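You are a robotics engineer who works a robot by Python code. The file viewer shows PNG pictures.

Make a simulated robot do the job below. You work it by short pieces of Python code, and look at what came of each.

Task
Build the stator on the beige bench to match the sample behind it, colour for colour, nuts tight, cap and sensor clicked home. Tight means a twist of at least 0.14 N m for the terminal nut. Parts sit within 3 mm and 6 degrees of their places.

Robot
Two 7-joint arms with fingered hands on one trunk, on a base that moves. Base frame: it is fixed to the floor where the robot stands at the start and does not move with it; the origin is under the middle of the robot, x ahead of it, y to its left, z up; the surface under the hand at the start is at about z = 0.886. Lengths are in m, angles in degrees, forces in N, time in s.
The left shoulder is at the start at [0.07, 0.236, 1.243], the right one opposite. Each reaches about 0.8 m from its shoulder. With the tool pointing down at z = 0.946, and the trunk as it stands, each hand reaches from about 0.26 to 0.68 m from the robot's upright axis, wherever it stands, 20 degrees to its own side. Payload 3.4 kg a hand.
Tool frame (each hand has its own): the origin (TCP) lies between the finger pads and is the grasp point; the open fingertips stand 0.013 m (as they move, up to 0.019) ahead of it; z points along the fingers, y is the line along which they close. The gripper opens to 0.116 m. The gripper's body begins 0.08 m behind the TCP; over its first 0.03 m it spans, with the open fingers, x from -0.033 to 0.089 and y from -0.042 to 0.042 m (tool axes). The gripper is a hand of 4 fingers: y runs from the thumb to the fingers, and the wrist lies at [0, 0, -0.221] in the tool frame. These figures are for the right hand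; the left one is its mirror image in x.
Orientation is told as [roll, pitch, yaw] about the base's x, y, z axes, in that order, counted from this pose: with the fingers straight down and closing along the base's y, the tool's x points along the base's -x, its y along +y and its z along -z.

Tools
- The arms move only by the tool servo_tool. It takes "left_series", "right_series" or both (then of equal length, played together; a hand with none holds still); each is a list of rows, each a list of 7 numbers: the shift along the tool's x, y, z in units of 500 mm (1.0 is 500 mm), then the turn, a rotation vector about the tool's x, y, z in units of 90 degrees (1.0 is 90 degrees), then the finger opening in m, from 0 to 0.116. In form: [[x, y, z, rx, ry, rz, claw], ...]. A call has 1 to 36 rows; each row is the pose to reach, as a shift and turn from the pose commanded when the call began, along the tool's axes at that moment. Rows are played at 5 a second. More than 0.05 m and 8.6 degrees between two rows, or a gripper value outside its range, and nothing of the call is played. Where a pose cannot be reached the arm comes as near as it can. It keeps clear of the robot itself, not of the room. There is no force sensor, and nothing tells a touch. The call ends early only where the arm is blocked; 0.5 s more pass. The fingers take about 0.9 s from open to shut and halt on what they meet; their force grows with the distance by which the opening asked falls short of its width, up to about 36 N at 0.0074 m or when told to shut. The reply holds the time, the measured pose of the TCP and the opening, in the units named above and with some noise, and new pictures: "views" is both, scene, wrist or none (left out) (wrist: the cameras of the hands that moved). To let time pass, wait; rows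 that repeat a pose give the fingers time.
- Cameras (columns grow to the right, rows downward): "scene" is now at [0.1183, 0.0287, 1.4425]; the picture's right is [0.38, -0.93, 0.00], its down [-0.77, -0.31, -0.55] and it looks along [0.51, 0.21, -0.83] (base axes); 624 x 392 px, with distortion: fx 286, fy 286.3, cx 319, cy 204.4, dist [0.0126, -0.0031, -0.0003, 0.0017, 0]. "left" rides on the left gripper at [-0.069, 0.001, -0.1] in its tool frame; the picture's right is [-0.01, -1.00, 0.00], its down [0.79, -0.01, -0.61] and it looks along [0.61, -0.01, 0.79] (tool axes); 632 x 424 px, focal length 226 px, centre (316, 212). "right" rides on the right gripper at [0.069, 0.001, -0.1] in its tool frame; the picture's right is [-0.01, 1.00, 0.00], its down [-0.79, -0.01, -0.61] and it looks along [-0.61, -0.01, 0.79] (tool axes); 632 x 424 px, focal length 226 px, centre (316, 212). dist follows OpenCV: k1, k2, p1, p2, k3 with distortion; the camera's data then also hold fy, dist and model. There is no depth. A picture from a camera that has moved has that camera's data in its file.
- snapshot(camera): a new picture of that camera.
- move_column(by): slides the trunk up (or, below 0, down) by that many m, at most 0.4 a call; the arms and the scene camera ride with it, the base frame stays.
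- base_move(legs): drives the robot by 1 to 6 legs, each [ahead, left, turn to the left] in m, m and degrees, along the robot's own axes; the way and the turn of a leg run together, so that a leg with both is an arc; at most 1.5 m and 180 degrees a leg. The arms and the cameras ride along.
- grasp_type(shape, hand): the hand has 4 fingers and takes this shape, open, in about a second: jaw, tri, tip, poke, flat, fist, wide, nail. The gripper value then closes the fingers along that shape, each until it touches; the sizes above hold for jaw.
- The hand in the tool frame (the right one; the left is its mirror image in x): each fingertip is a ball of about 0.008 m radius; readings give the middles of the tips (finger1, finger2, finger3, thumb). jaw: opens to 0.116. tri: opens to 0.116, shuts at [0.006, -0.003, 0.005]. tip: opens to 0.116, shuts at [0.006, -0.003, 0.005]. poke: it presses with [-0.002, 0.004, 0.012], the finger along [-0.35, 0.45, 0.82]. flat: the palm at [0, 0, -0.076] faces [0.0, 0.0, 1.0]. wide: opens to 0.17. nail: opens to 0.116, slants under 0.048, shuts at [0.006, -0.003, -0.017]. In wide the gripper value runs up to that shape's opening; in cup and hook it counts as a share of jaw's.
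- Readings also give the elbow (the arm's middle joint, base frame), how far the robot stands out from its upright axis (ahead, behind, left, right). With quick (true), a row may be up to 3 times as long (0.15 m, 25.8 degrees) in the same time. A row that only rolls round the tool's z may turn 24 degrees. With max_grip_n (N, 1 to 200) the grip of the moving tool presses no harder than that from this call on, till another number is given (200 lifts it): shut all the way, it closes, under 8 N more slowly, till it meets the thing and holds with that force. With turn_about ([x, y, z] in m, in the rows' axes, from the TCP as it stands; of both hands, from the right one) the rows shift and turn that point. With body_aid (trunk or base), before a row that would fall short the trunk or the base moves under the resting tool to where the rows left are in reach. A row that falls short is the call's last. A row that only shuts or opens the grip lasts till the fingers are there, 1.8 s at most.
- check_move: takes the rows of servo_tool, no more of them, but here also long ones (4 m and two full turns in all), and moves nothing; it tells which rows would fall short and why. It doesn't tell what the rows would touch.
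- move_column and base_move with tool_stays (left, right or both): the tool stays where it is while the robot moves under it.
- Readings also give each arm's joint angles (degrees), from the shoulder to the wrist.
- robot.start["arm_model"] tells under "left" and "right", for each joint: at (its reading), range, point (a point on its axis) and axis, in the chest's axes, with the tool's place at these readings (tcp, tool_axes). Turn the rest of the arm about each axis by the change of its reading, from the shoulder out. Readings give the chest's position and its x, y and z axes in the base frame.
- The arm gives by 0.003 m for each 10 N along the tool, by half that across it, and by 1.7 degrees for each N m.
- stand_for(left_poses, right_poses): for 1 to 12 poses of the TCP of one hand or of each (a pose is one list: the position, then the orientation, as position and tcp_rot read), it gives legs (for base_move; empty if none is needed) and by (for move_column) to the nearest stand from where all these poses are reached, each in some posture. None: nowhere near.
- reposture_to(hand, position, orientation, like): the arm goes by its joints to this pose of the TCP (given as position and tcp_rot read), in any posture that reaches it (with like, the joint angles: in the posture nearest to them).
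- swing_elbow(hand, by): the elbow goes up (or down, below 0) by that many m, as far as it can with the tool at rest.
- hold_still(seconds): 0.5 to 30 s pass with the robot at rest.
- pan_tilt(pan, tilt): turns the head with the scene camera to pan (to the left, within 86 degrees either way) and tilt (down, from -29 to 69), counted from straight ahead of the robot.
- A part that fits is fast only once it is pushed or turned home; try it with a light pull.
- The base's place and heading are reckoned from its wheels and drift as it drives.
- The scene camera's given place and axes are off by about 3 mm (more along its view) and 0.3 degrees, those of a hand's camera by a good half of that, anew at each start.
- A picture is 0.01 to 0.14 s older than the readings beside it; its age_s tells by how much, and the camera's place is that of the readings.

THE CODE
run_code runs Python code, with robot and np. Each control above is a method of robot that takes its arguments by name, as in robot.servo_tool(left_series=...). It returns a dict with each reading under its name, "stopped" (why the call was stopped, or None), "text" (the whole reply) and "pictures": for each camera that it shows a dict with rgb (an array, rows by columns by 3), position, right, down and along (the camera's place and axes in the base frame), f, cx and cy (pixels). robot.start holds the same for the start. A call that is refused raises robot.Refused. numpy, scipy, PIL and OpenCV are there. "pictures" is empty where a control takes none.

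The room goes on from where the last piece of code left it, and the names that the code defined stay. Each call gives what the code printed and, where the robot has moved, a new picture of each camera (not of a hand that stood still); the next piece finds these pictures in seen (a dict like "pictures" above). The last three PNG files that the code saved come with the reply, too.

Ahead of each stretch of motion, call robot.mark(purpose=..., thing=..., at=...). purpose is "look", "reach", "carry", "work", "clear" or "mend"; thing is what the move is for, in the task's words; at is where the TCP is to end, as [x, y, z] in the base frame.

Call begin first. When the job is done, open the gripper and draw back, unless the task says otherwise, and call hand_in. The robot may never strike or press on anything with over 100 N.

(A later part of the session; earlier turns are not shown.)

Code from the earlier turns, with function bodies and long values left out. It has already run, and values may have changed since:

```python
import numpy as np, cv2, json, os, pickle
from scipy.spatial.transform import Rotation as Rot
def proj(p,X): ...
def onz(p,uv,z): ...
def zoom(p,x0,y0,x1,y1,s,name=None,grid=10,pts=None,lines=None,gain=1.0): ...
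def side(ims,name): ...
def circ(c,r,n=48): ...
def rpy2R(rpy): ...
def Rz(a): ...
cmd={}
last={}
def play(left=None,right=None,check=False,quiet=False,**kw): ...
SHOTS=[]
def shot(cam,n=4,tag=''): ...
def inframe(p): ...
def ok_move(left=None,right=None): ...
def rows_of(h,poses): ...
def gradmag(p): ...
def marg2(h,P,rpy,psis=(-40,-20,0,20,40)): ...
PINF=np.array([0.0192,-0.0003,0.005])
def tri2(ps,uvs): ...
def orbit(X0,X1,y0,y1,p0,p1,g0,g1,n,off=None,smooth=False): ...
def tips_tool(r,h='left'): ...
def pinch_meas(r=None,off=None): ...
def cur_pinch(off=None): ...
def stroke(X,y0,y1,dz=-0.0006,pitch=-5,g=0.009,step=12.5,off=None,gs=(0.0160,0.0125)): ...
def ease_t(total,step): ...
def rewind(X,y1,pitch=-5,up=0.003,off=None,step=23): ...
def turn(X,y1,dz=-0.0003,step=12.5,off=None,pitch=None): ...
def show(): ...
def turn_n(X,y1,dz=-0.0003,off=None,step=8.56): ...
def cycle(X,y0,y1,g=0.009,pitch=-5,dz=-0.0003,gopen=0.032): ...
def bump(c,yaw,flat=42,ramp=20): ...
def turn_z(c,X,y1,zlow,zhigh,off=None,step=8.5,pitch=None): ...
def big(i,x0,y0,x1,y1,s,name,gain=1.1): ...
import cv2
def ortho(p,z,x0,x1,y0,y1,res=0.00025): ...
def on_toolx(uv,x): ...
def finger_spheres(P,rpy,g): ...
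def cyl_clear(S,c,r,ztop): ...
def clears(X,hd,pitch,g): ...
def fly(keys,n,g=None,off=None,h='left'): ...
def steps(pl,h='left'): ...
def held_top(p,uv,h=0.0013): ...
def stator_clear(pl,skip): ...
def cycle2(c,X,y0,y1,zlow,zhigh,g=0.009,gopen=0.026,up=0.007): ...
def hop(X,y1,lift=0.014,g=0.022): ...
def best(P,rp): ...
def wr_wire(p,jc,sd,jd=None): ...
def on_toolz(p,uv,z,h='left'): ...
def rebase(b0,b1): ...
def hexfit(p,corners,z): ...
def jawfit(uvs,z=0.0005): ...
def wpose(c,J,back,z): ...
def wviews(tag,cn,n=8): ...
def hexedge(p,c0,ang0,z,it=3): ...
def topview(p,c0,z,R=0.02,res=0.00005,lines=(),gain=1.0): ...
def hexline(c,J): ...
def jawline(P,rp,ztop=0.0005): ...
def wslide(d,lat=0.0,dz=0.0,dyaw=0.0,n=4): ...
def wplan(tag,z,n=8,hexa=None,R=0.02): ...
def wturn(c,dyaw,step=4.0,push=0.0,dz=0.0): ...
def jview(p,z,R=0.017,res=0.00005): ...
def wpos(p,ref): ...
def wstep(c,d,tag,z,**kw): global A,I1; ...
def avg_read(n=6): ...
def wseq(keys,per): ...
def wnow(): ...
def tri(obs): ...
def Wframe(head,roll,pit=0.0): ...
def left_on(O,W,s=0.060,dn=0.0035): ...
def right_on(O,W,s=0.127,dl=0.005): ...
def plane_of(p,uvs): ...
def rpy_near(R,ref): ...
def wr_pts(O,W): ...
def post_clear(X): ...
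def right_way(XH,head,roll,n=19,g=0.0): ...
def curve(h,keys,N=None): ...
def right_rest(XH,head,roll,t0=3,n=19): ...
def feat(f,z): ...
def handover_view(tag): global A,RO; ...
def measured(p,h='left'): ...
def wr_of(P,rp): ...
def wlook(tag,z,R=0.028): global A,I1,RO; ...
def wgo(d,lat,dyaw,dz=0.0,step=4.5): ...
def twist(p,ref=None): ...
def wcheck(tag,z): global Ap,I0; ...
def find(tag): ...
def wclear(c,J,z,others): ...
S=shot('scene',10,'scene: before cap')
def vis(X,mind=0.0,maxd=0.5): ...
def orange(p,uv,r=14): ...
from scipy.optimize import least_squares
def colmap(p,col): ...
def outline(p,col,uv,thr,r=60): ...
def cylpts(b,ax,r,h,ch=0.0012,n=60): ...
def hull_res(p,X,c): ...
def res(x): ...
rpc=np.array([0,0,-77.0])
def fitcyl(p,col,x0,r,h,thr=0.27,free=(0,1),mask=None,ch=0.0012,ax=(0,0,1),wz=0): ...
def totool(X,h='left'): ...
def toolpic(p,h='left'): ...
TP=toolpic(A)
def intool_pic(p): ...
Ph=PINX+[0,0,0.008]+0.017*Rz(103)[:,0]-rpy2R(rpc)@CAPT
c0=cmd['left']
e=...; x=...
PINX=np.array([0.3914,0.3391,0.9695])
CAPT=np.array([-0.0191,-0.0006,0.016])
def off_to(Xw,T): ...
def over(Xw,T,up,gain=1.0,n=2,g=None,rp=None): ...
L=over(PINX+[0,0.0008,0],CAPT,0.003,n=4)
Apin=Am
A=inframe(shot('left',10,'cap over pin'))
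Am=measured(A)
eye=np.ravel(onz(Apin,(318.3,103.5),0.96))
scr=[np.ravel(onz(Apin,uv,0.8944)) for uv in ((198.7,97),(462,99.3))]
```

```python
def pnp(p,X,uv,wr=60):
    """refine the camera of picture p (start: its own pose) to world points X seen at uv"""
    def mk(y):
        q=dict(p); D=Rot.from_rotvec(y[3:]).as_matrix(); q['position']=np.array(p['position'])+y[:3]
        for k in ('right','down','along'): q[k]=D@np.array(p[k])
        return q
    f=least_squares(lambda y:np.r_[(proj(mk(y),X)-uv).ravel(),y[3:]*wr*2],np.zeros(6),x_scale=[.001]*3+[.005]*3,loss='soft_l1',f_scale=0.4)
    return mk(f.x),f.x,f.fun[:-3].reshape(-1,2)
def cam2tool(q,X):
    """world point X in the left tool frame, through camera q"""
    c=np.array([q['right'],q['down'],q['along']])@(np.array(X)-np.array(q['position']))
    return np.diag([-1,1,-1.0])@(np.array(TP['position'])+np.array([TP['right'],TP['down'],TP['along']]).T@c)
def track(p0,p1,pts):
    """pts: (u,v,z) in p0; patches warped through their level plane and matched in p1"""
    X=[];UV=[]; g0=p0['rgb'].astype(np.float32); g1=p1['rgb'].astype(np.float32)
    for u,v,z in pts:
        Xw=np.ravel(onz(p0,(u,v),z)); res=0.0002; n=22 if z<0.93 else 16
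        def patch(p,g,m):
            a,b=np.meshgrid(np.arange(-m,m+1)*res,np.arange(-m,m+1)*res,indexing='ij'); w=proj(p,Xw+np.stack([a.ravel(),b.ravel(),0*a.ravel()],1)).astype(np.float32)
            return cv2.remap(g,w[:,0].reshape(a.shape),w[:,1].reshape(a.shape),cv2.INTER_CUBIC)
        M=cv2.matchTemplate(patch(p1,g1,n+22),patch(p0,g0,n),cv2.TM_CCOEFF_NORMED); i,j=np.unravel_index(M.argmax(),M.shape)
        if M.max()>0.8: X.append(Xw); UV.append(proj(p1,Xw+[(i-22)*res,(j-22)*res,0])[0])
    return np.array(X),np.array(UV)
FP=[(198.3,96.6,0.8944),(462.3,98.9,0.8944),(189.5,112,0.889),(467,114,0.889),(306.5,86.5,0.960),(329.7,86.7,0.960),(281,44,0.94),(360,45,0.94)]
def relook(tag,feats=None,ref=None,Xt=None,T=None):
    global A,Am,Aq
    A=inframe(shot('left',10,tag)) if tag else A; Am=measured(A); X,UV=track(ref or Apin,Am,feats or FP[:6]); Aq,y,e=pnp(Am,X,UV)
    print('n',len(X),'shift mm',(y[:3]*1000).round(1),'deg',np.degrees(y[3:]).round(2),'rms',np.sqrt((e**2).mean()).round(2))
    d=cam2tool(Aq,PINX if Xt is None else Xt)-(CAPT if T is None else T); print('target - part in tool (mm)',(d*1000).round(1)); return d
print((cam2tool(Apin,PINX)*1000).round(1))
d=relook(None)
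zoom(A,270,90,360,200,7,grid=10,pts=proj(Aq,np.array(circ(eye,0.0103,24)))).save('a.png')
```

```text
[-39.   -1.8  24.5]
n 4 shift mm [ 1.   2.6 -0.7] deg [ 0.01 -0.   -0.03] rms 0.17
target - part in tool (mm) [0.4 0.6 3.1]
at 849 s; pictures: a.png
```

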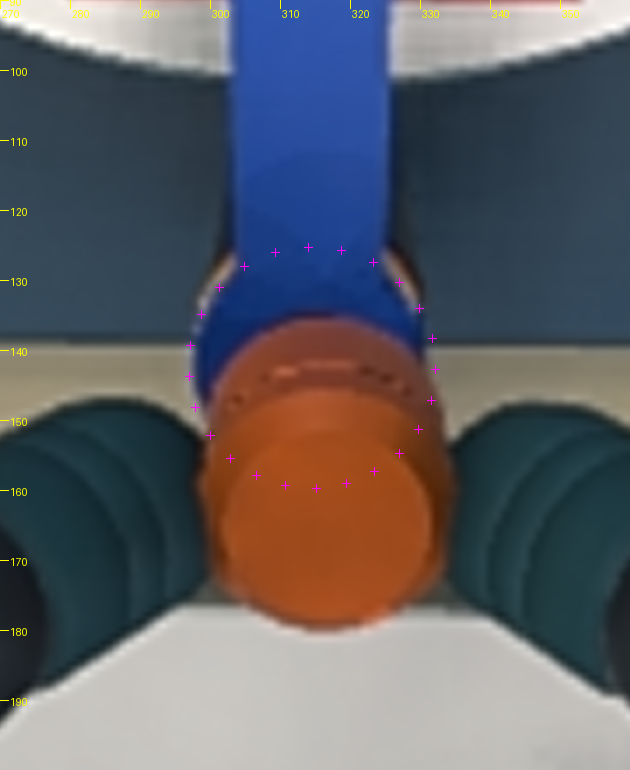

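```python
def tmove(pts,g=None):
    cc=cmd['left']; R=rpy2R(cc['rpy']); return [(cc['P']+R@np.array(p[:3]),cc['rpy'].copy(),(cc['g'] if g is None else g) if len(p)<4 else p[3]) for p in pts]
def capfit(p):
    x,e,c=fitcyl(intool_pic(p),'o',[0.0187,-0.0005,-0.016],0.0088,0.0147,free=(0,1,2),ch=0.0018,mask=lambda c:(c[:,1]<151)|(c[:,1]>173)); print('cap in hand',(x[:3]*1000).round(1),round(e,2),'(was 20.2 -0.5 -12.9)'); return x
L=tmove([(0.0004,0.0006,0.0015),(0.0004,0.0006,0.004),(0.0004,0.0006,0.006),(0.0004,0.0006,0.007)]); ok_move(L); Ap=A; r=play(L)
d=relook('cap on pin',FP[:4]); capfit(A); side([zoom(q,280,110,352,200,8,grid=10) for q in (Ap,A)],'a.png')
```

```text
left t 849.8 pos [0.3864, 0.3555, 0.9816] rot [-0.1, 0.3, -77.1] gap 0.015 | cmd [0.3879 0.3565 0.9811] [  0.   0. -77.] q [66.5, 59.9, -90.7, 126.6, 67.8, -80.7, 68.2] chestz 1.33  
n 4 shift mm [ 0.8  1.7 -0. ] deg [ 0.01  0.   -0.02] rms 0.15
target - part in tool (mm) [ 0.4  0.7 -4. ]
cap in hand [ 19.6  -0.2 -12.9] 0.38 (was 20.2 -0.5 -12.9)
at 850 s; pictures: scene, left, a.png
```

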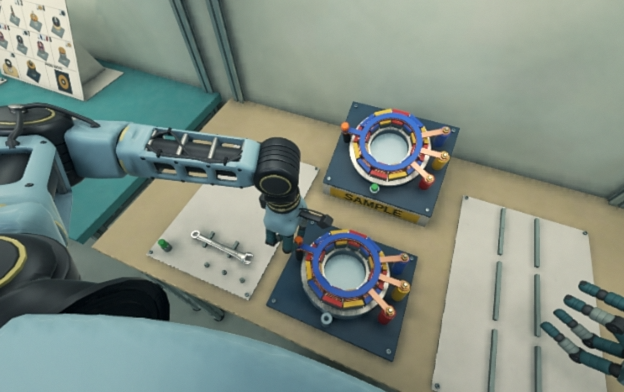

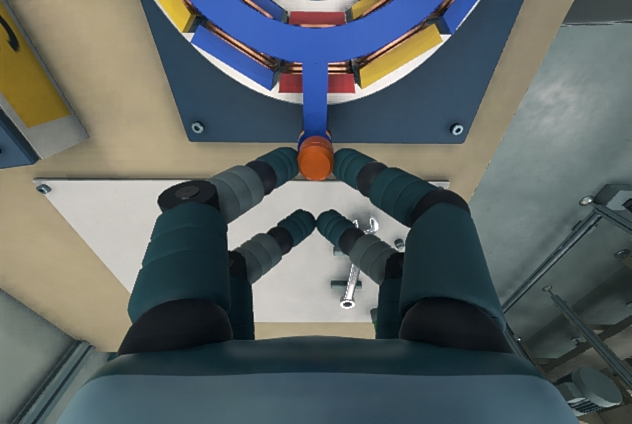

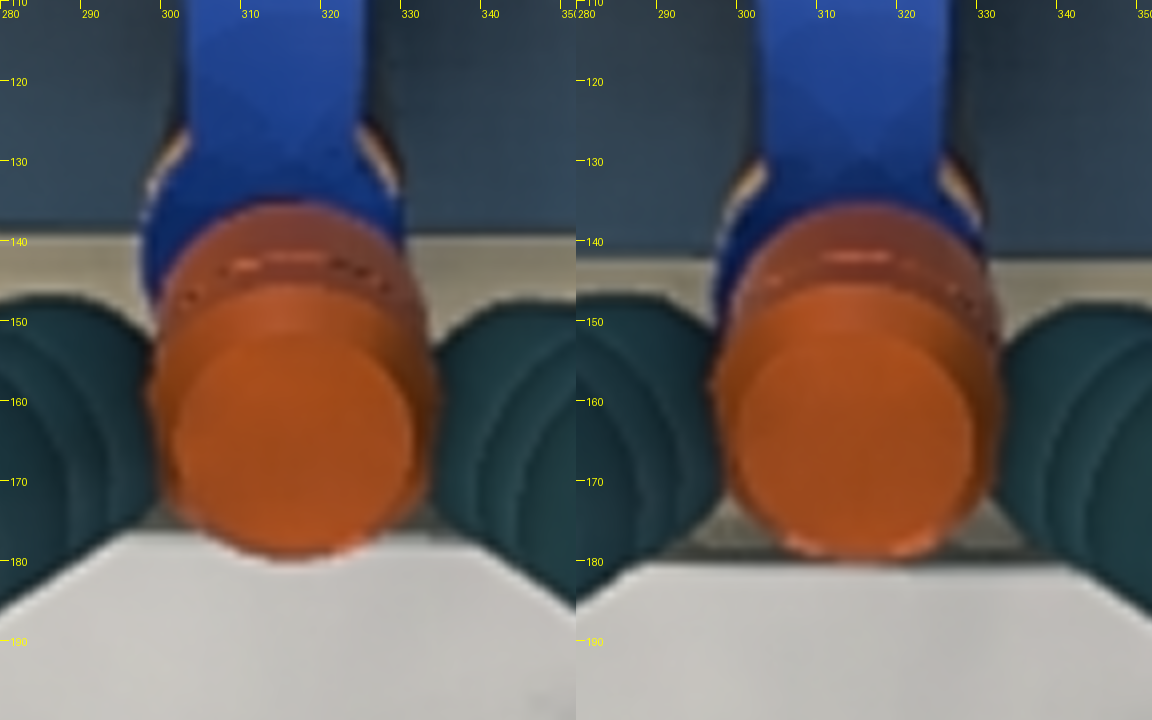

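```python
L=tmove([(0.0001,0.0004,0.002),(0.0001,0.0004,0.004),(0.0001,0.0004,0.006),(0.0001,0.0004,0.0075),(0.0001,0.0004,0.008)]); ok_move(L)
robot.mark(purpose='work',thing='cap',at=L[-1][0].tolist()); Ap=A; r=play(L)
d=relook('cap pushed',FP[:4]); capfit(A); side([zoom(q,280,110,352,200,8,grid=10) for q in (Ap,A)],'a.png'); print(np.array(last['left_fingertips'])*1000)
def capz(q,uv):
    """height at which the pin's axis is seen at uv"""
    f=least_squares(lambda z:proj(q,np.r_[PINX[:2],z[0]])[0]-uv,[0.975]); return round(f.x[0],4),f.fun.round(1)
```

```text
left t 850.8 pos [0.3861, 0.3574, 0.975] rot [-0.1, 0.3, -77.1] gap 0.015 | cmd [0.3883 0.3567 0.9731] [  0.   0. -77.] q [65.8, 59.7, -91.1, 125.8, 66.8, -79.9, 68.0] chestz 1.33  
n 4 shift mm [ 1.3  0.8 -0.7] deg [ 0.01 -0.   -0.01] rms 0.11
target - part in tool (mm) [ -0.4   0.2 -11.3]
cap in hand [ 16.6   0.  -16.7] 0.83 (was 20.2 -0.5 -12.9)
[[-18.8  14.6   5.4]
 [ 19.2   7.8   2.2]
 [ 19.5  -7.6   2. ]
 [-17.7 -14.9   3.9]]
at 851 s; pictures: scene, left, a.png
```

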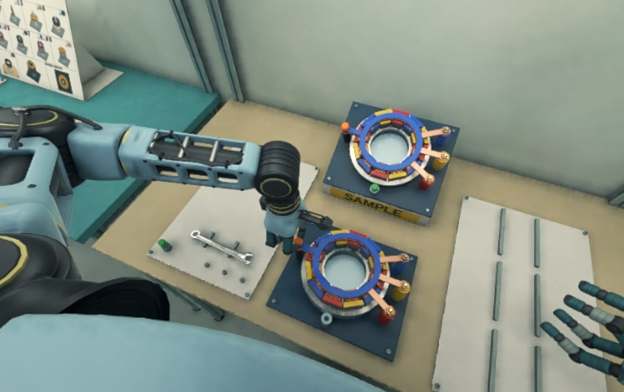

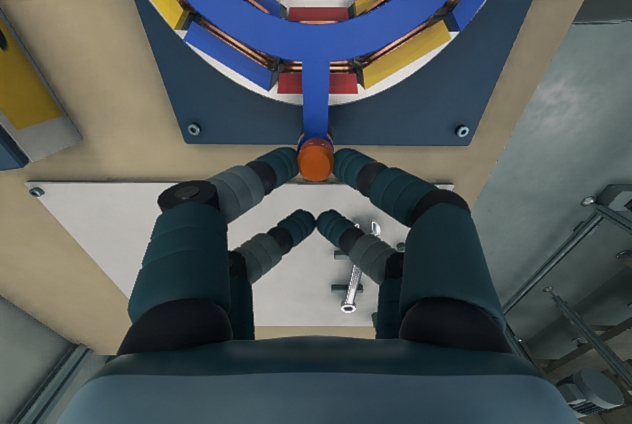

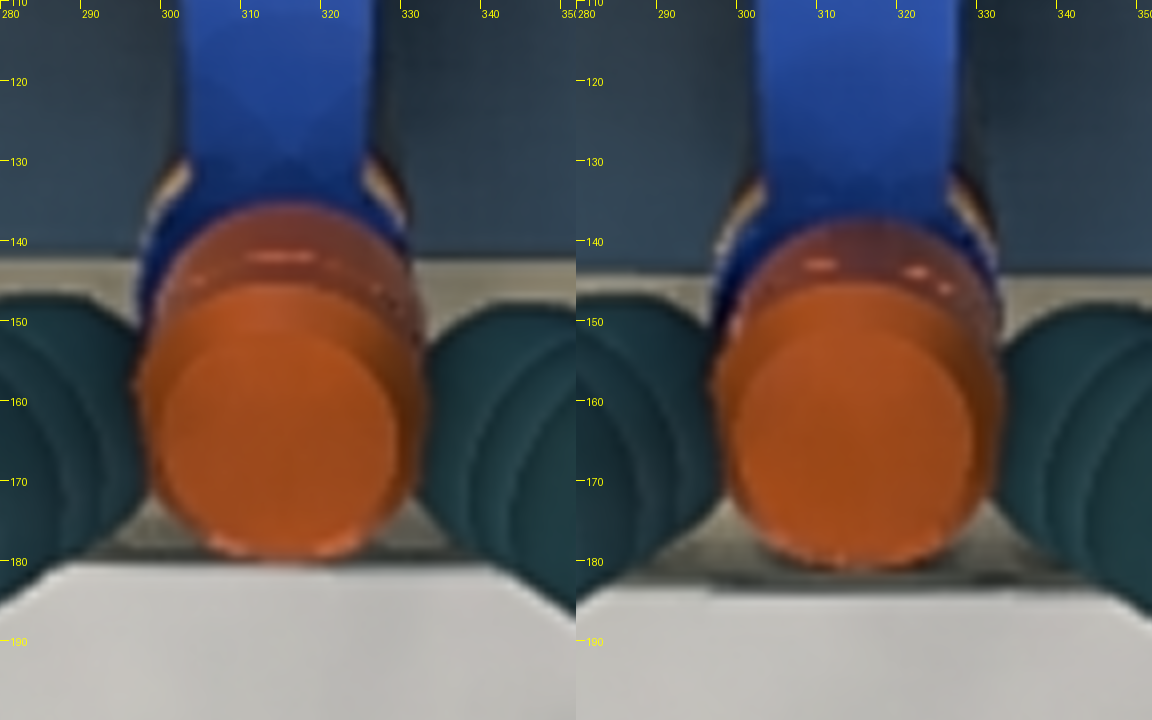

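```python
print('top',capz(Aq,(315.2,165.7)))
fe=PINX[:2]-0.009*Rz(103)[:2,0]
for z in (0.959,0.9604,0.962,0.964): print(z,proj(Aq,np.r_[fe,z]).round(1),'top centre',proj(Aq,np.r_[PINX[:2],z+0.0148]).round(1))
print('notch',[proj(Aq,np.ravel(onz(Apin,uv,0.9604))).round(1) for uv in ((306.5,86.5),(329.7,86.7))], 'eye',eye)
# the sample's cap
sc=np.ravel(onz(S,(344.5,125.5),1.025)); print(sc)
V=[v+(orange(SHOTS[v[1]],v[3],20),) for v in vis(sc,maxd=0.6)]; V=[v for v in V if v[-1]>20]; print([(v[1],v[2],v[0],v[3],v[4],v[5]) for v in V[:12]])
side([zoom(SHOTS[v[1]],int(v[3][0])-25,int(v[3][1])-25,int(v[3][0])+25,int(v[3][1])+25,7,grid=10) for v in V[:4]],'a.png')
```

```text
top (np.float64(0.9753), array([ 0.7, -0. ]))
0.959 [[316.  135.2]] top centre [[315.9 164.3]]
0.9604 [[316.  136.2]] top centre [[315.9 165.6]]
0.962 [[316.  137.3]] top centre [[316.  167.1]]
0.964 [[316.  138.7]] top centre [[316.  169.1]]
notch [array([[302.9, 136.5]]), array([[326.9, 136.7]])] eye [0.3919 0.3387 0.96  ]
[0.7073 0.4234 1.025 ]
[(363, 'right: hand-over 5', 0.466, [264.0, 83.0], 4, 24), (354, 'right: hand-over', 0.467, [263.0, 82.0], 3, 22)]
at 851 s; pictures: a.png
```

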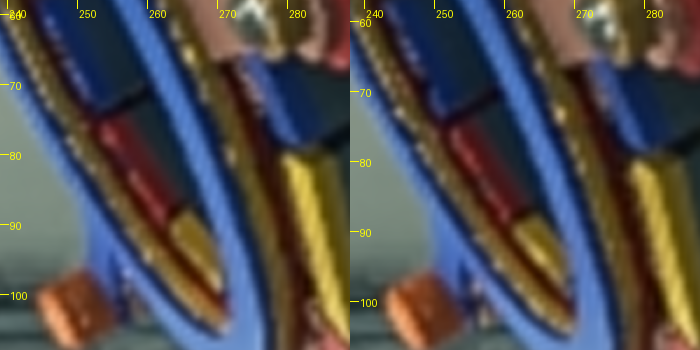

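```python
def posed(tag):
    p=find(tag); q=dict(p); q0=dict(Aq); 
    # start from the picture's own (reading-based) position with the present orientation
    q0['position']=np.array(p['position']); q0['rgb']=p['rgb']; X,UV=track(Apin,q0,FP[:4]); return pnp(q0,X,UV)[0]
Qs=[Apin,posed('cap over pin'),posed('cap on pin'),Aq]
for q in Qs: print(np.round(q['position'],4))
ims=[topview(q,np.r_[PINX[:2]-0.012*Rz(103)[:2,0],0.9604],0.9604,0.024,0.00013,[np.array(circ(np.r_[eye[:2],0.9604],0.0103,36)),np.array(circ(np.r_[PINX[:2],0.9604],0.009,36))],1.3) for q in Qs]
side(ims,'a.png')
```

```text
[0.3999 0.3106 1.0941]
[0.4027 0.2904 1.0887]
[0.4028 0.2903 1.0816]
[0.403  0.2914 1.0743]
at 851 s; pictures: a.png
```

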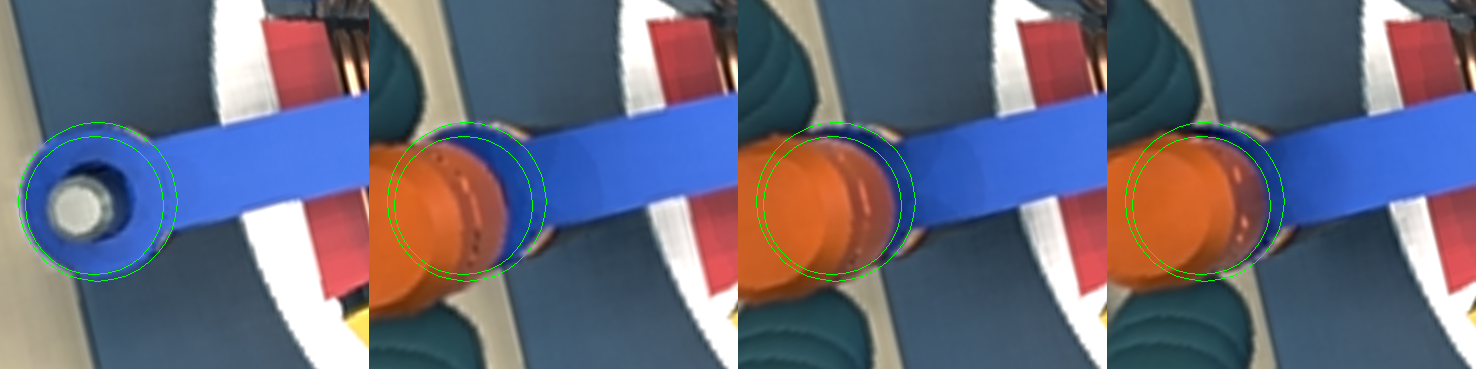

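```python
L=tmove([(0,0,0.0,0.009),(0,0,0.0015,0.009),(0,0,0.003,0.009),(0,0,0.0045,0.009),(0,0,0.005,0.009)]); ok_move(L); Ap=A; r=play(L,max_grip_n=12)
d=relook('cap pressed',FP[:4]); side([zoom(q,280,110,352,200,8,grid=10) for q in (Ap,A)],'a.png'); print(np.array(last['left_fingertips'])*1000)
def capplan(q): return topview(q,np.r_[PINX[:2]+0.002*Rz(103)[:2,0],0.9604],0.9604,0.02,0.00006,[np.array(circ(np.r_[eye[:2],0.9604],0.0103,36)),np.array(circ(np.r_[PINX[:2],0.9604],0.009,36))],1.3)
side([capplan(Qs[-1]),capplan(Aq)],'b.png'); Qs.append(Aq)
```

```text
left t 852.1 pos [0.387, 0.356, 0.9725] rot [0.0, 0.1, -77.1] gap 0.013 | cmd [0.3883 0.3567 0.9681] [  0.   0. -77.] q [65.4, 59.7, -91.2, 125.4, 66.5, -79.2, 67.7] chestz 1.3299  
n 4 shift mm [ 0.5  2.5 -1. ] deg [ 0.01  0.   -0.01] rms 0.08
target - part in tool (mm) [ -0.7   0.1 -14. ]
[[-19.1  14.5   4. ]
 [ 18.    5.3   0.2]
 [ 18.5  -5.6   0.7]
 [-17.7 -13.3   4.2]]
at 852 s; pictures: scene, left, a.png, b.png
```

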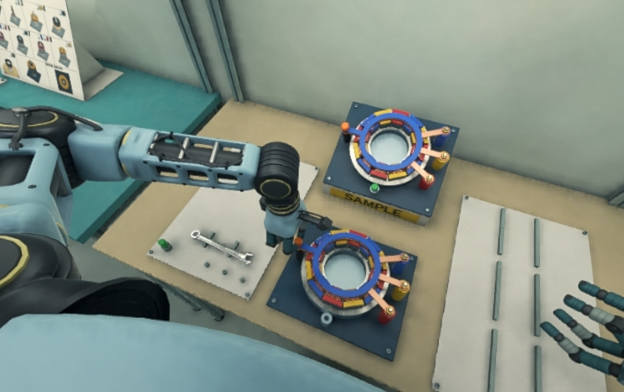

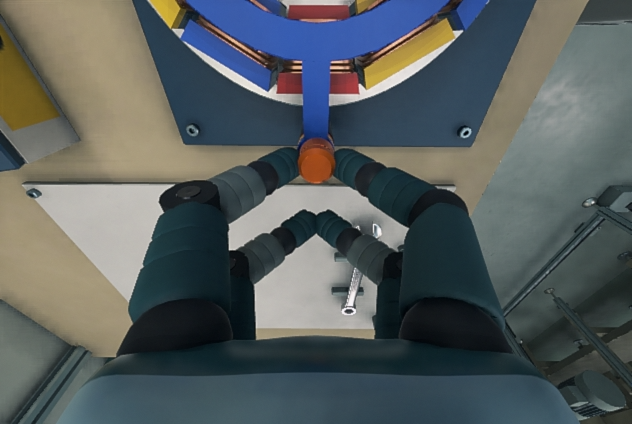

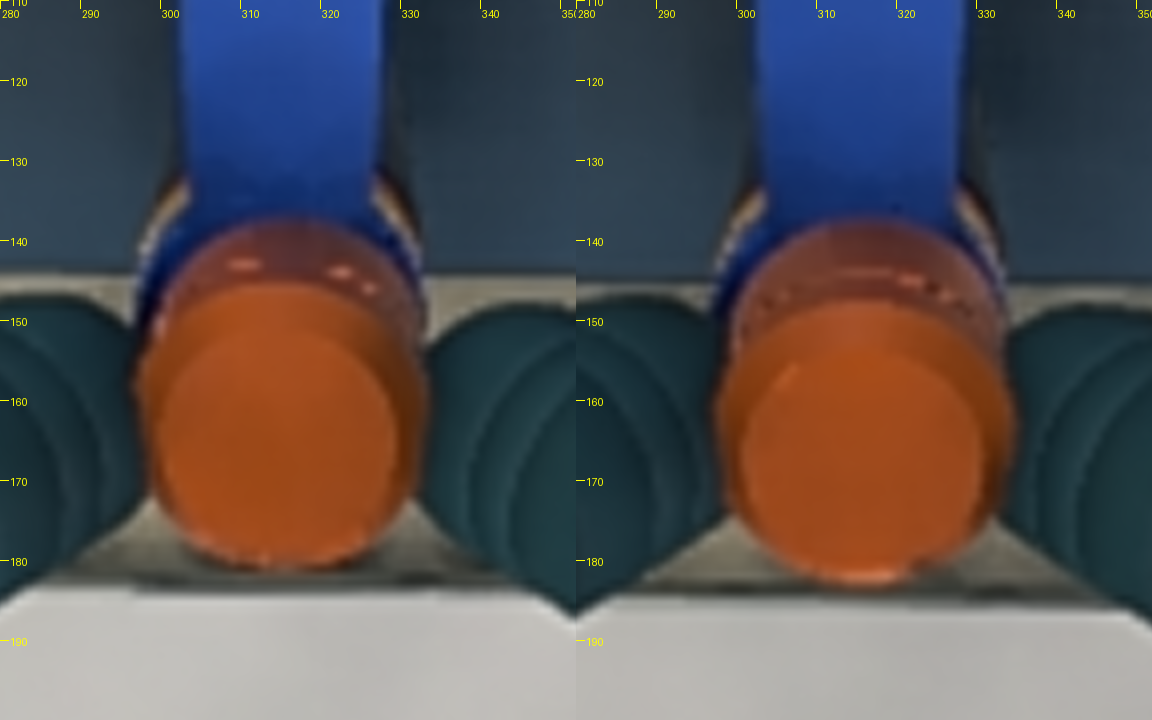

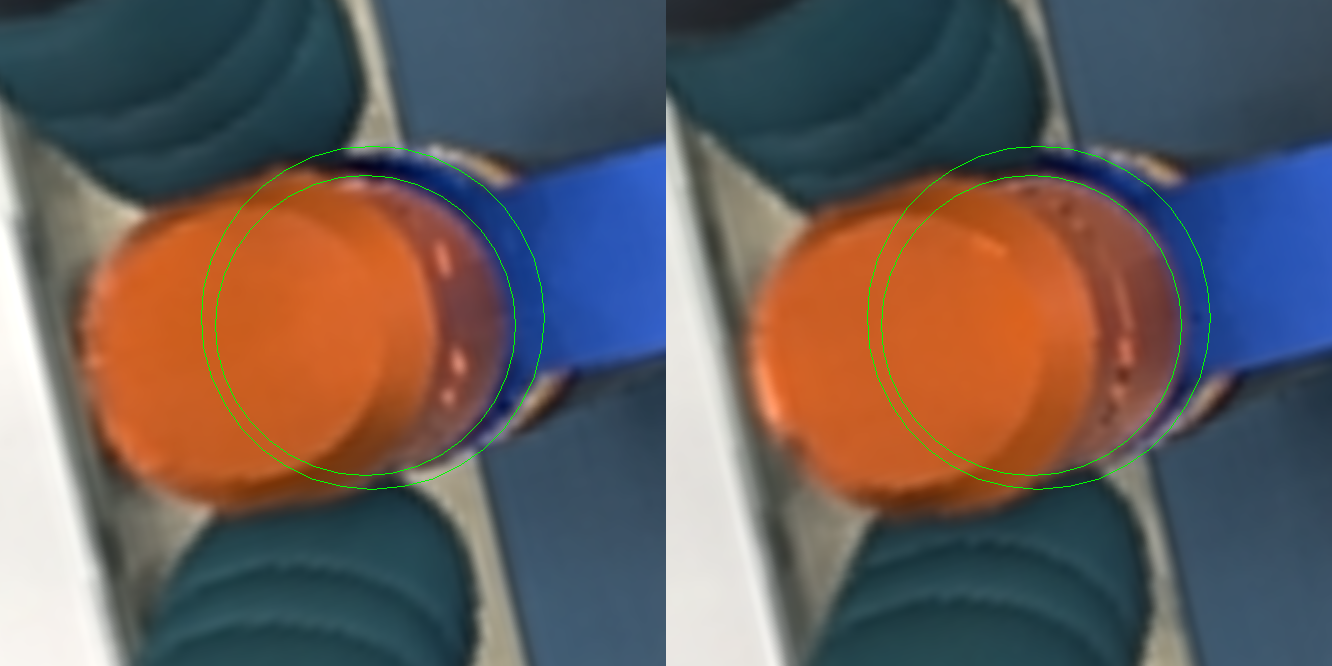

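```python
L=tmove([(0,0,-0.002,0.012),(0,0,-0.005,0.012),(0,0,-0.0075,0.012),(0,0,-0.009,0.012)]); ok_move(L); Ap=A
robot.mark(purpose='work',thing='cap',at=L[-1][0].tolist()); r=play(L,max_grip_n=5)
d=relook('cap pulled',FP[:4]); side([zoom(q,280,110,352,200,8,grid=10) for q in (Ap,A)],'a.png'); print(np.array(last['left_fingertips'])*1000)
side([capplan(Qs[-1]),capplan(Aq)],'b.png'); Qs.append(Aq)
```

```text
left t 853.6 pos [0.3889, 0.3572, 0.9767] rot [-0.2, 0.4, -77.2] gap 0.012 | cmd [0.3883 0.3567 0.9771] [  0.   0. -77.] q [65.8, 59.6, -90.8, 125.9, 66.9, -80.3, 68.1] chestz 1.33  
n 4 shift mm [-1.   1.4 -2. ] deg [ 0.02 -0.03  0.04] rms 0.21
target - part in tool (mm) [ -0.8  -0.4 -10.9]
[[-18.9  14.4   4.9]
 [ 18.9   7.5   1.9]
 [ 18.7  -8.4   2.3]
 [-19.4 -14.8   4.6]]
at 854 s; pictures: scene, left, a.png, b.png
```

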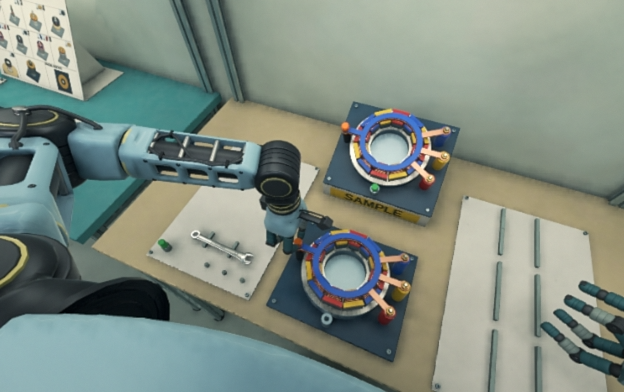

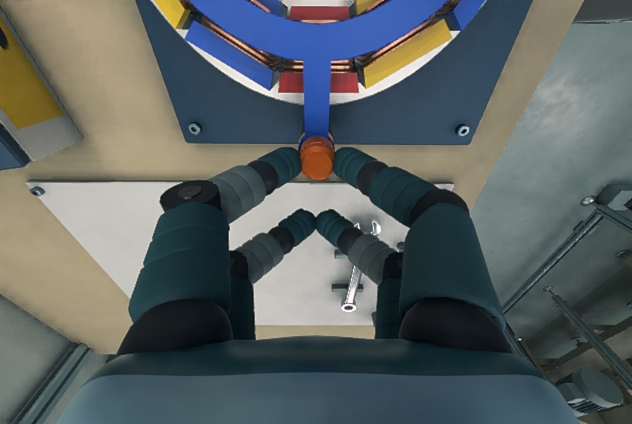

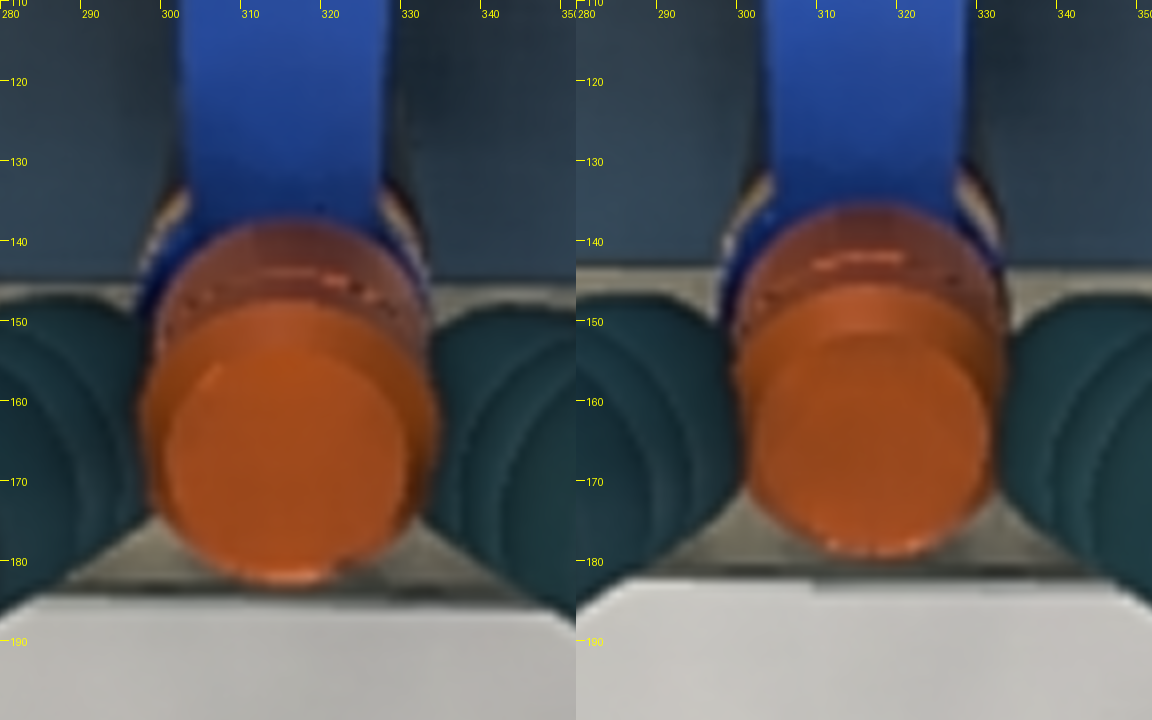

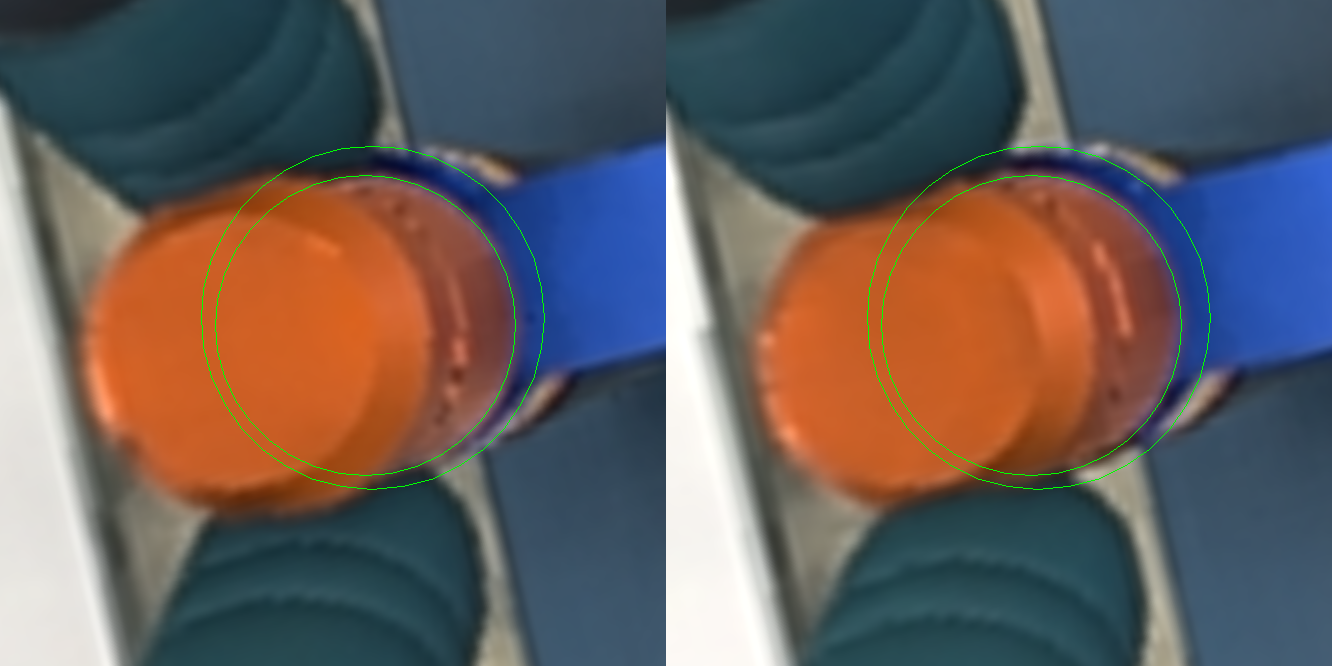

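```python
def green(p,uv,r=20):
    a=p['rgb'][max(0,int(uv[1])-r):int(uv[1])+r,max(0,int(uv[0])-r):int(uv[0])+r].astype(float); return int(((a[...,1]>1.5*a[...,0])&(a[...,1]>1.35*a[...,2])&(a[...,1]>45)).sum())
sg=np.array([0.222,0.613,0.915])
V=[v+(green(SHOTS[v[1]],v[3]),) for v in vis(sg,maxd=0.45)]; V=[v for v in V if v[-1]>60]; V.sort(key=lambda v:-v[-1]); print([(v[1],v[2],v[0],v[3],v[4],v[5]) for v in V[:12]])
side([zoom(SHOTS[v[1]],int(v[3][0])-28,int(v[3][1])-36,int(v[3][0])+28,int(v[3][1])+36,7,grid=10) for v in V[:4]],'a.png')
side([zoom(find('jaw before blue'),505,180,632,290,6,grid=10),zoom(find('blue 28'),505,180,632,290,1,grid=50),zoom(find('right: hand-over'),285,100,335,150,10,grid=10)],'b.png')
hg=np.array([0.309,0.207,0.92]); V2=vis(hg,maxd=0.22); print([(v[1],v[2],v[0],v[3],v[4]) for v in V2[:20]])
```

```text
[(12, '', 0.115, [581.0, 126.0], 40, 1380), (11, '', 0.117, [576.0, 124.0], 41, 1323), (283, 'low n3', 0.096, [340.0, 278.0], 73, 1267), (284, 'light n3', 0.098, [343.0, 275.0], 72, 1252), (13, '', 0.131, [548.0, 114.0], 45, 1181), (285, 'lifted n3', 0.107, [341.0, 277.0], 72, 1077), (72, 'lifted y1', 0.156, [597.0, 231.0], 35, 1005), (70, 'hover y1', 0.169, [582.0, 207.0], 39, 860), (282, 'hover n3', 0.126, [328.0, 295.0], 77, 784), (10, '', 0.178, [487.0, 90.0], 55, 666), (398, 'wrench put back', 0.221, [377.0, 310.0], 28, 368), (315, 'hover wrench', 0.227, [364.0, 314.0], 28, 345)]
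[(40, 'seated7', 0.09, [254.0, 20.0], 77), (39, 'slot7', 0.091, [257.0, 24.0], 78), (25, 'slot5', 0.093, [383.0, 37.0], 77), (26, '', 0.094, [380.0, 40.0], 78), (329, 'red wrench 2', 0.104, [49.0, 13.0], 48), (38, 'slot7', 0.106, [266.0, 23.0], 79), (24, 'slot5', 0.107, [373.0, 32.0], 79), (37, 'slot7', 0.112, [269.0, 23.0], 80), (23, 'slot5', 0.114, [371.0, 36.0], 80), (330, 'red wrench 3', 0.118, [76.0, 77.0], 47), (32, 'slot6', 0.123, [245.0, 152.0], 61), (33, 'seated6', 0.123, [243.0, 155.0], 61), (306, 'red stroke 7', 0.132, [142.0, 90.0], 56), (331, 'red wrench 4', 0.134, [107.0, 126.0], 46), (319, 'wrench carried', 0.137, [217.0, 43.0], 71), (31, 'slot6', 0.14, [254.0, 141.0], 65), (303, 'red stroke 6', 0.142, [136.0, 125.0], 52), (332, 'red wrench 5', 0.143, [127.0, 148.0], 46), (30, 'slot6', 0.145, [256.0, 131.0], 66), (301, 'red stroke 5', 0.145, [139.0, 125.0], 52)]
at 854 s; pictures: a.png, b.png
```

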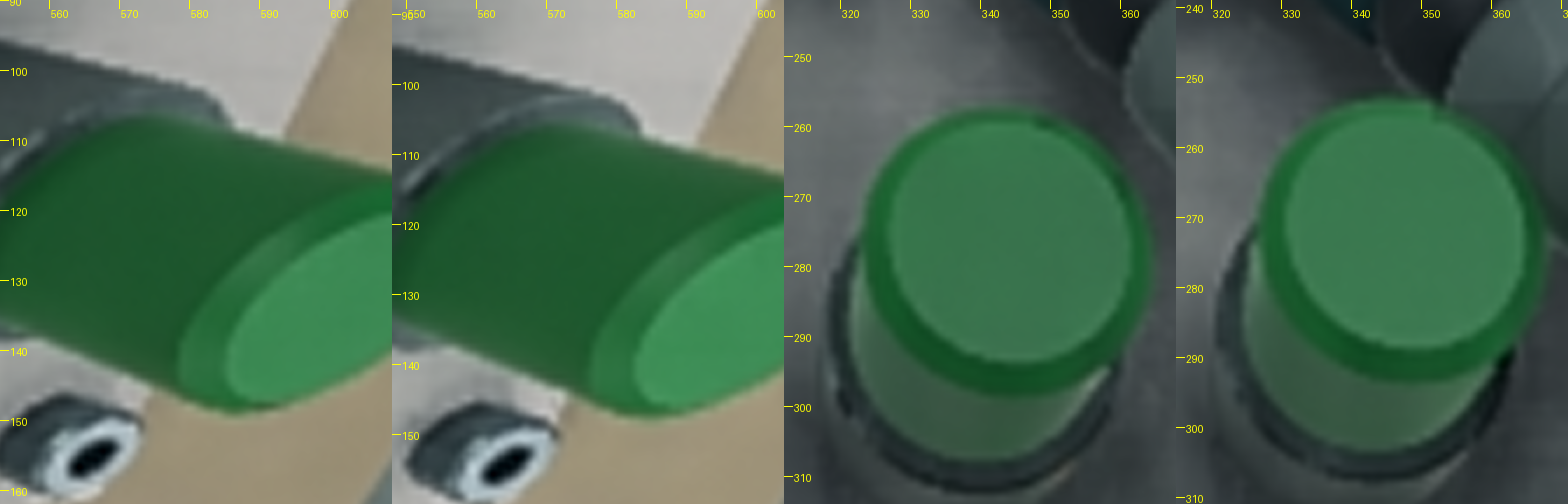

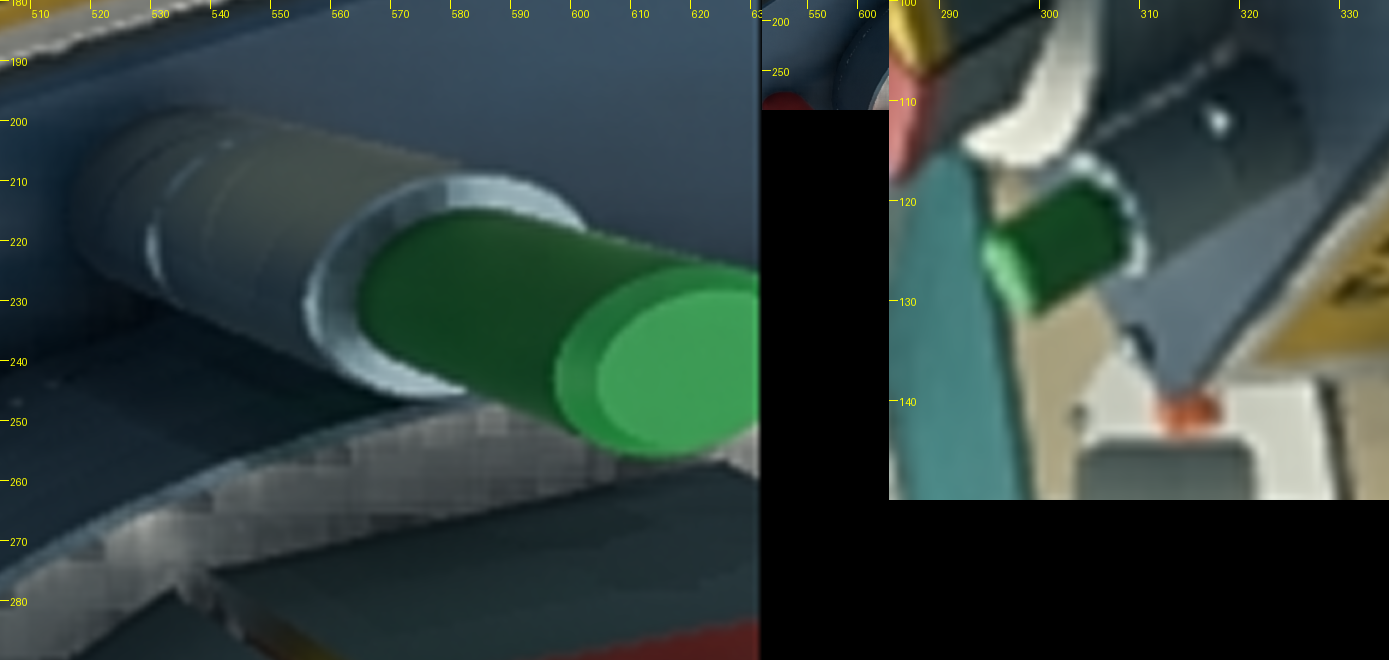

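```python
ids=(12,13,283,282,72,10)
obs=[(SHOTS[i],outline(SHOTS[i],'g',proj(SHOTS[i],sg)[0],0.14)) for i in ids]
def res(x): return np.concatenate([hull_res(p,cylpts(np.r_[x[0]+x[5+2*i],x[1]+x[6+2*i],x[2]],[0,0,1],x[3],x[4],ch=0.0015),c) for i,(p,c) in enumerate(obs)]+[x[5:]*6000])
f=least_squares(res,np.r_[0.222,0.613,0.903,0.0075,0.018,np.zeros(12)],x_scale=0.001,loss='soft_l1',f_scale=0.5); print(f.x.round(4),np.sqrt(np.mean(f.fun**2)))
SEN=f.x[:5].copy(); ims=[]
for i,(p,c) in enumerate(obs[:4]):
    m=c.mean(0); X=proj(p,cylpts(np.r_[SEN[0]+f.x[5+2*i],SEN[1]+f.x[6+2*i],SEN[2]],[0,0,1],SEN[3],SEN[4],n=20,ch=0.0015)); x0=min(int(m[0])-55,632-90); ims.append(zoom(p,x0,int(m[1])-45,x0+90,int(m[1])+45,4,grid=10,pts=X))
side(ims,'a.png')
side([zoom(SHOTS[i],max(0,u-32),max(0,v-32),max(0,u-32)+64,max(0,v-32)+64,6,grid=10,gain=1.2) for i,u,v in ((37,269,30),(32,245,152),(319,217,43),(332,127,148))],'b.png')
print('scene',np.ravel(onz(S,(161.8,241.8),SEN[2]+SEN[4])),np.ravel(onz(S,(326.8,319),0.923)))
zoom(S,145,225,185,265,10,grid=5).save('c.png')
```

```text
[ 0.2211  0.6143  0.9051  0.0078  0.0208  0.0005 -0.0005 -0.0001 -0.0008  0.      0.0007 -0.      0.0006 -0.0007  0.0001  0.0005 -0.0001] 0.5567106872672773
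scene [0.2251 0.612  0.9259] [0.3079 0.2017 0.923 ]
at 854 s; pictures: a.png, b.png, c.png
```

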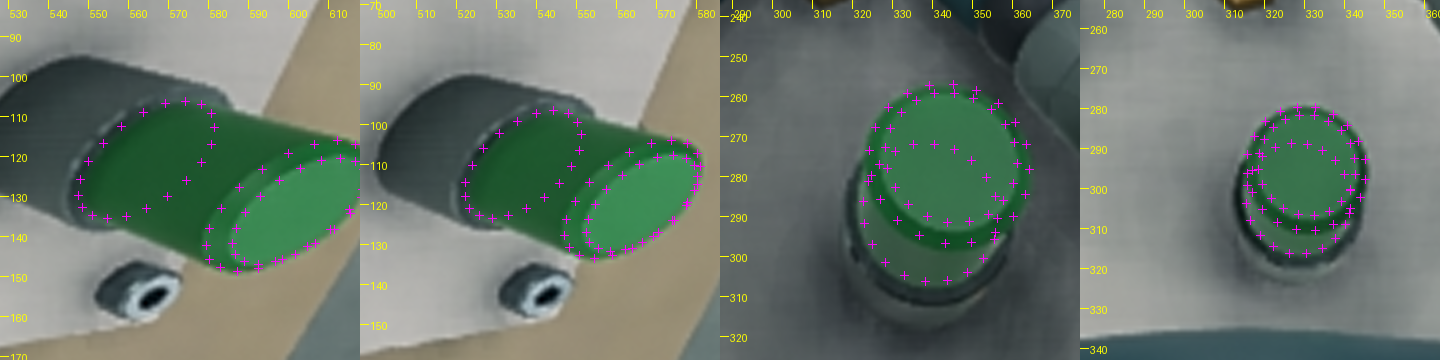

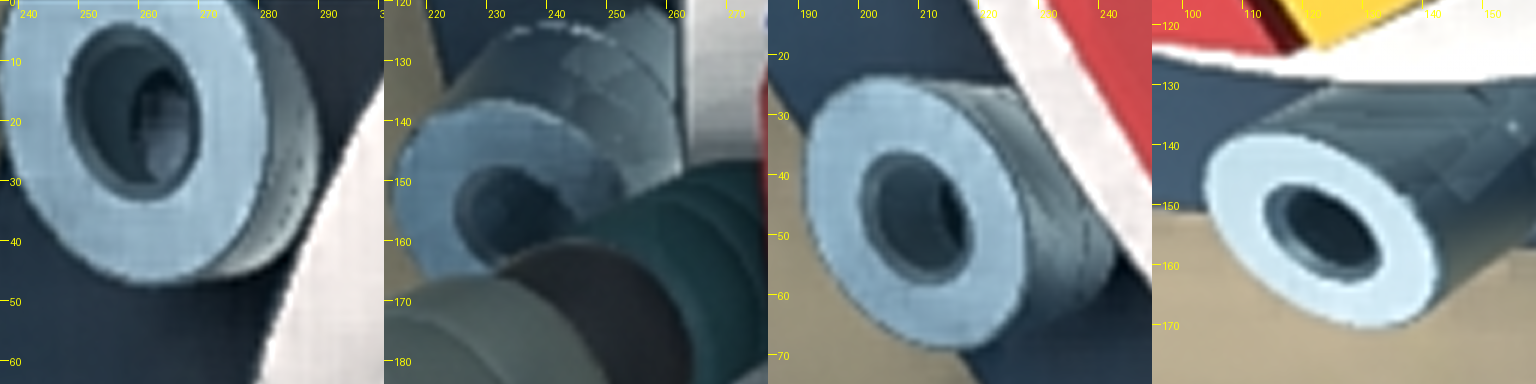

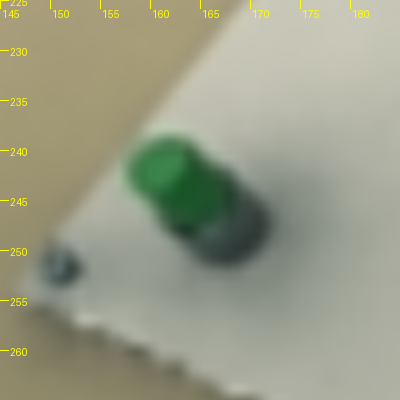

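```python
rps=np.array([0,0,-160.0]); SX=np.array([0.2222,0.6148,0.9185]); Ps=SX-rpy2R(rps)@np.array(PINF)
HX=np.array([0.309,0.2065,0.923]); Phold=HX+[0,0,0.0135]-rpy2R(rps)@np.array(PINF)
print(marg2('left',Ps,rps)); print(marg2('left',Phold,rps)); print(marg2('left',Phold+[0,0,0.035],rps))
c0=cmd['left']; P0=c0['P'].copy(); r0=c0['rpy'].copy()
L1=[(P0+[0,0,-0.002],r0,0.022),(P0+[0,0,-0.001],r0,0.027),(P0+[0,0,0.009],r0,0.027),(P0+[-0.003,0.006,0.021],r0+[0,0,-2],0.027)]
keep=dict(cmd['left']); cmd['left']=dict(P=L1[-1][0],rpy=L1[-1][1],g=0.027)
L2=curve('left',[(2,P0+[-0.025,0.05,0.026],r0+[0,0,-17],0.027),(7.5,Ps+[0.03,-0.06,0.052],rps+[0,0,20],0.027),(11.6,Ps+[0,0,0.024],rps,0.027)])
cmd['left']=keep; print(steps(L1+L2)); ok_move(L1+L2)
print(robot.check_move(left_series=rows_of('left',[L2[3],L2[-1],(Ps,rps,0.02),(Ps+[0,0,0.05],rps,0.02),(Phold+[-0.02,0.12,0.05],rps,0.02),(Phold+[0,0,0.04],rps,0.02),(Phold,rps,0.02)]))['text'][:300])
```

```text
[(-40, [-36, 26, 39, 118, 41, -98, -101], 17, 1.12), (-20, [-49, 40, 38, 118, 53, -86, -89], 17, 1.18), (0, [114, 126, -139, 118, 63, -72, -81], 8, 1.25), (20, [87, 113, -124, 118, 72, -57, -74], 23, 1.32), (40, [37, 108, -87, 118, 80, -41, -69], 26, 1.38)]
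[(-40, [35, 34, -83, 133, 39, -100, 8], 11, 1.13), (-20, [58, 33, -103, 133, 50, -88, 20], 11, 1.19), (0, [78, 27, -119, 133, 58, -74, 31], 11, 1.26), (20, [95, 15, -131, 133, 64, -58, 40], 11, 1.33), (40, [108, 2, -140, 133, 67, -42, 49], 7, 1.39)]
[(-40, [37, 33, -80, 137, 44, -106, 10], 7, 1.14), (-20, [60, 34, -98, 137, 55, -92, 22], 7, 1.2), (0, [81, 28, -115, 137, 63, -77, 31], 7, 1.28), (20, [99, 18, -127, 137, 70, -61, 38], 7, 1.36), (40, [114, 5, -135, 137, 75, -44, 45], 7, 1.42)]
(np.float64(0.0407), np.float64(9.1))
left hand would fall short: row 5, 6, 7 (row 5: joint 4 at its end (1 is at the shoulder); short by 0.161 m and 0.0 degrees; another posture of the arm reaches the last pose; with body_aid the robot looks for a place from which the rows are in reach)
left fingertips at the last pose, as now bent (ba
at 854 s; pictures: scene
```

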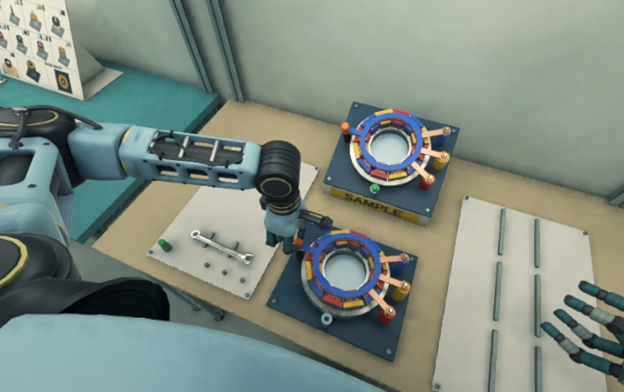

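```python
def carry_keys(zc=0.983,xo=0.335):
    return [(3,Ps+[0,0,0.028],rps,0.012),(5,Ps+[0.025,-0.025,0.045],rps,0.012),(9.5,[xo-0.02,0.45,zc-0.005],rps,0.012),(13,[xo-0.005,0.32,zc],rps,0.012),(16,[0.300,0.225,zc],rps,0.012),(18.5,Phold+[0,0,0.038],rps,0.012)]
keep=dict(cmd['left']); cmd['left']=dict(P=Ps,rpy=rps,g=0.012); LC=curve('left',carry_keys()); cmd['left']=keep
print(steps(LC[0:])); 
chain=[L2[1],L2[3],L2[5],L2[7],L2[9],L2[-1],(Ps,rps,0.02)]+LC+[(Phold-[0,0,0.008],rps,0.012)]
print(robot.check_move(left_series=rows_of('left',chain))['text'][:300])
print([marg2('left',P,rp,psis=(0,))[0][1][3] for P,rp,g in LC])
```

```text
(np.float64(0.3145), np.float64(83.0))
every row is in reach
left fingertips at the last pose, as now bent (base frame): [[0.277, 0.18, 0.929], [0.311, 0.2, 0.932], [0.305, 0.214, 0.932], [0.267, 0.208, 0.929]]
[119, 120, 121, 123, 126, 128, 131, 132, 134, 136, 138, 139, 139, 139, 139, 139, 139, 138, 138]
at 854 s; pictures: scene
```

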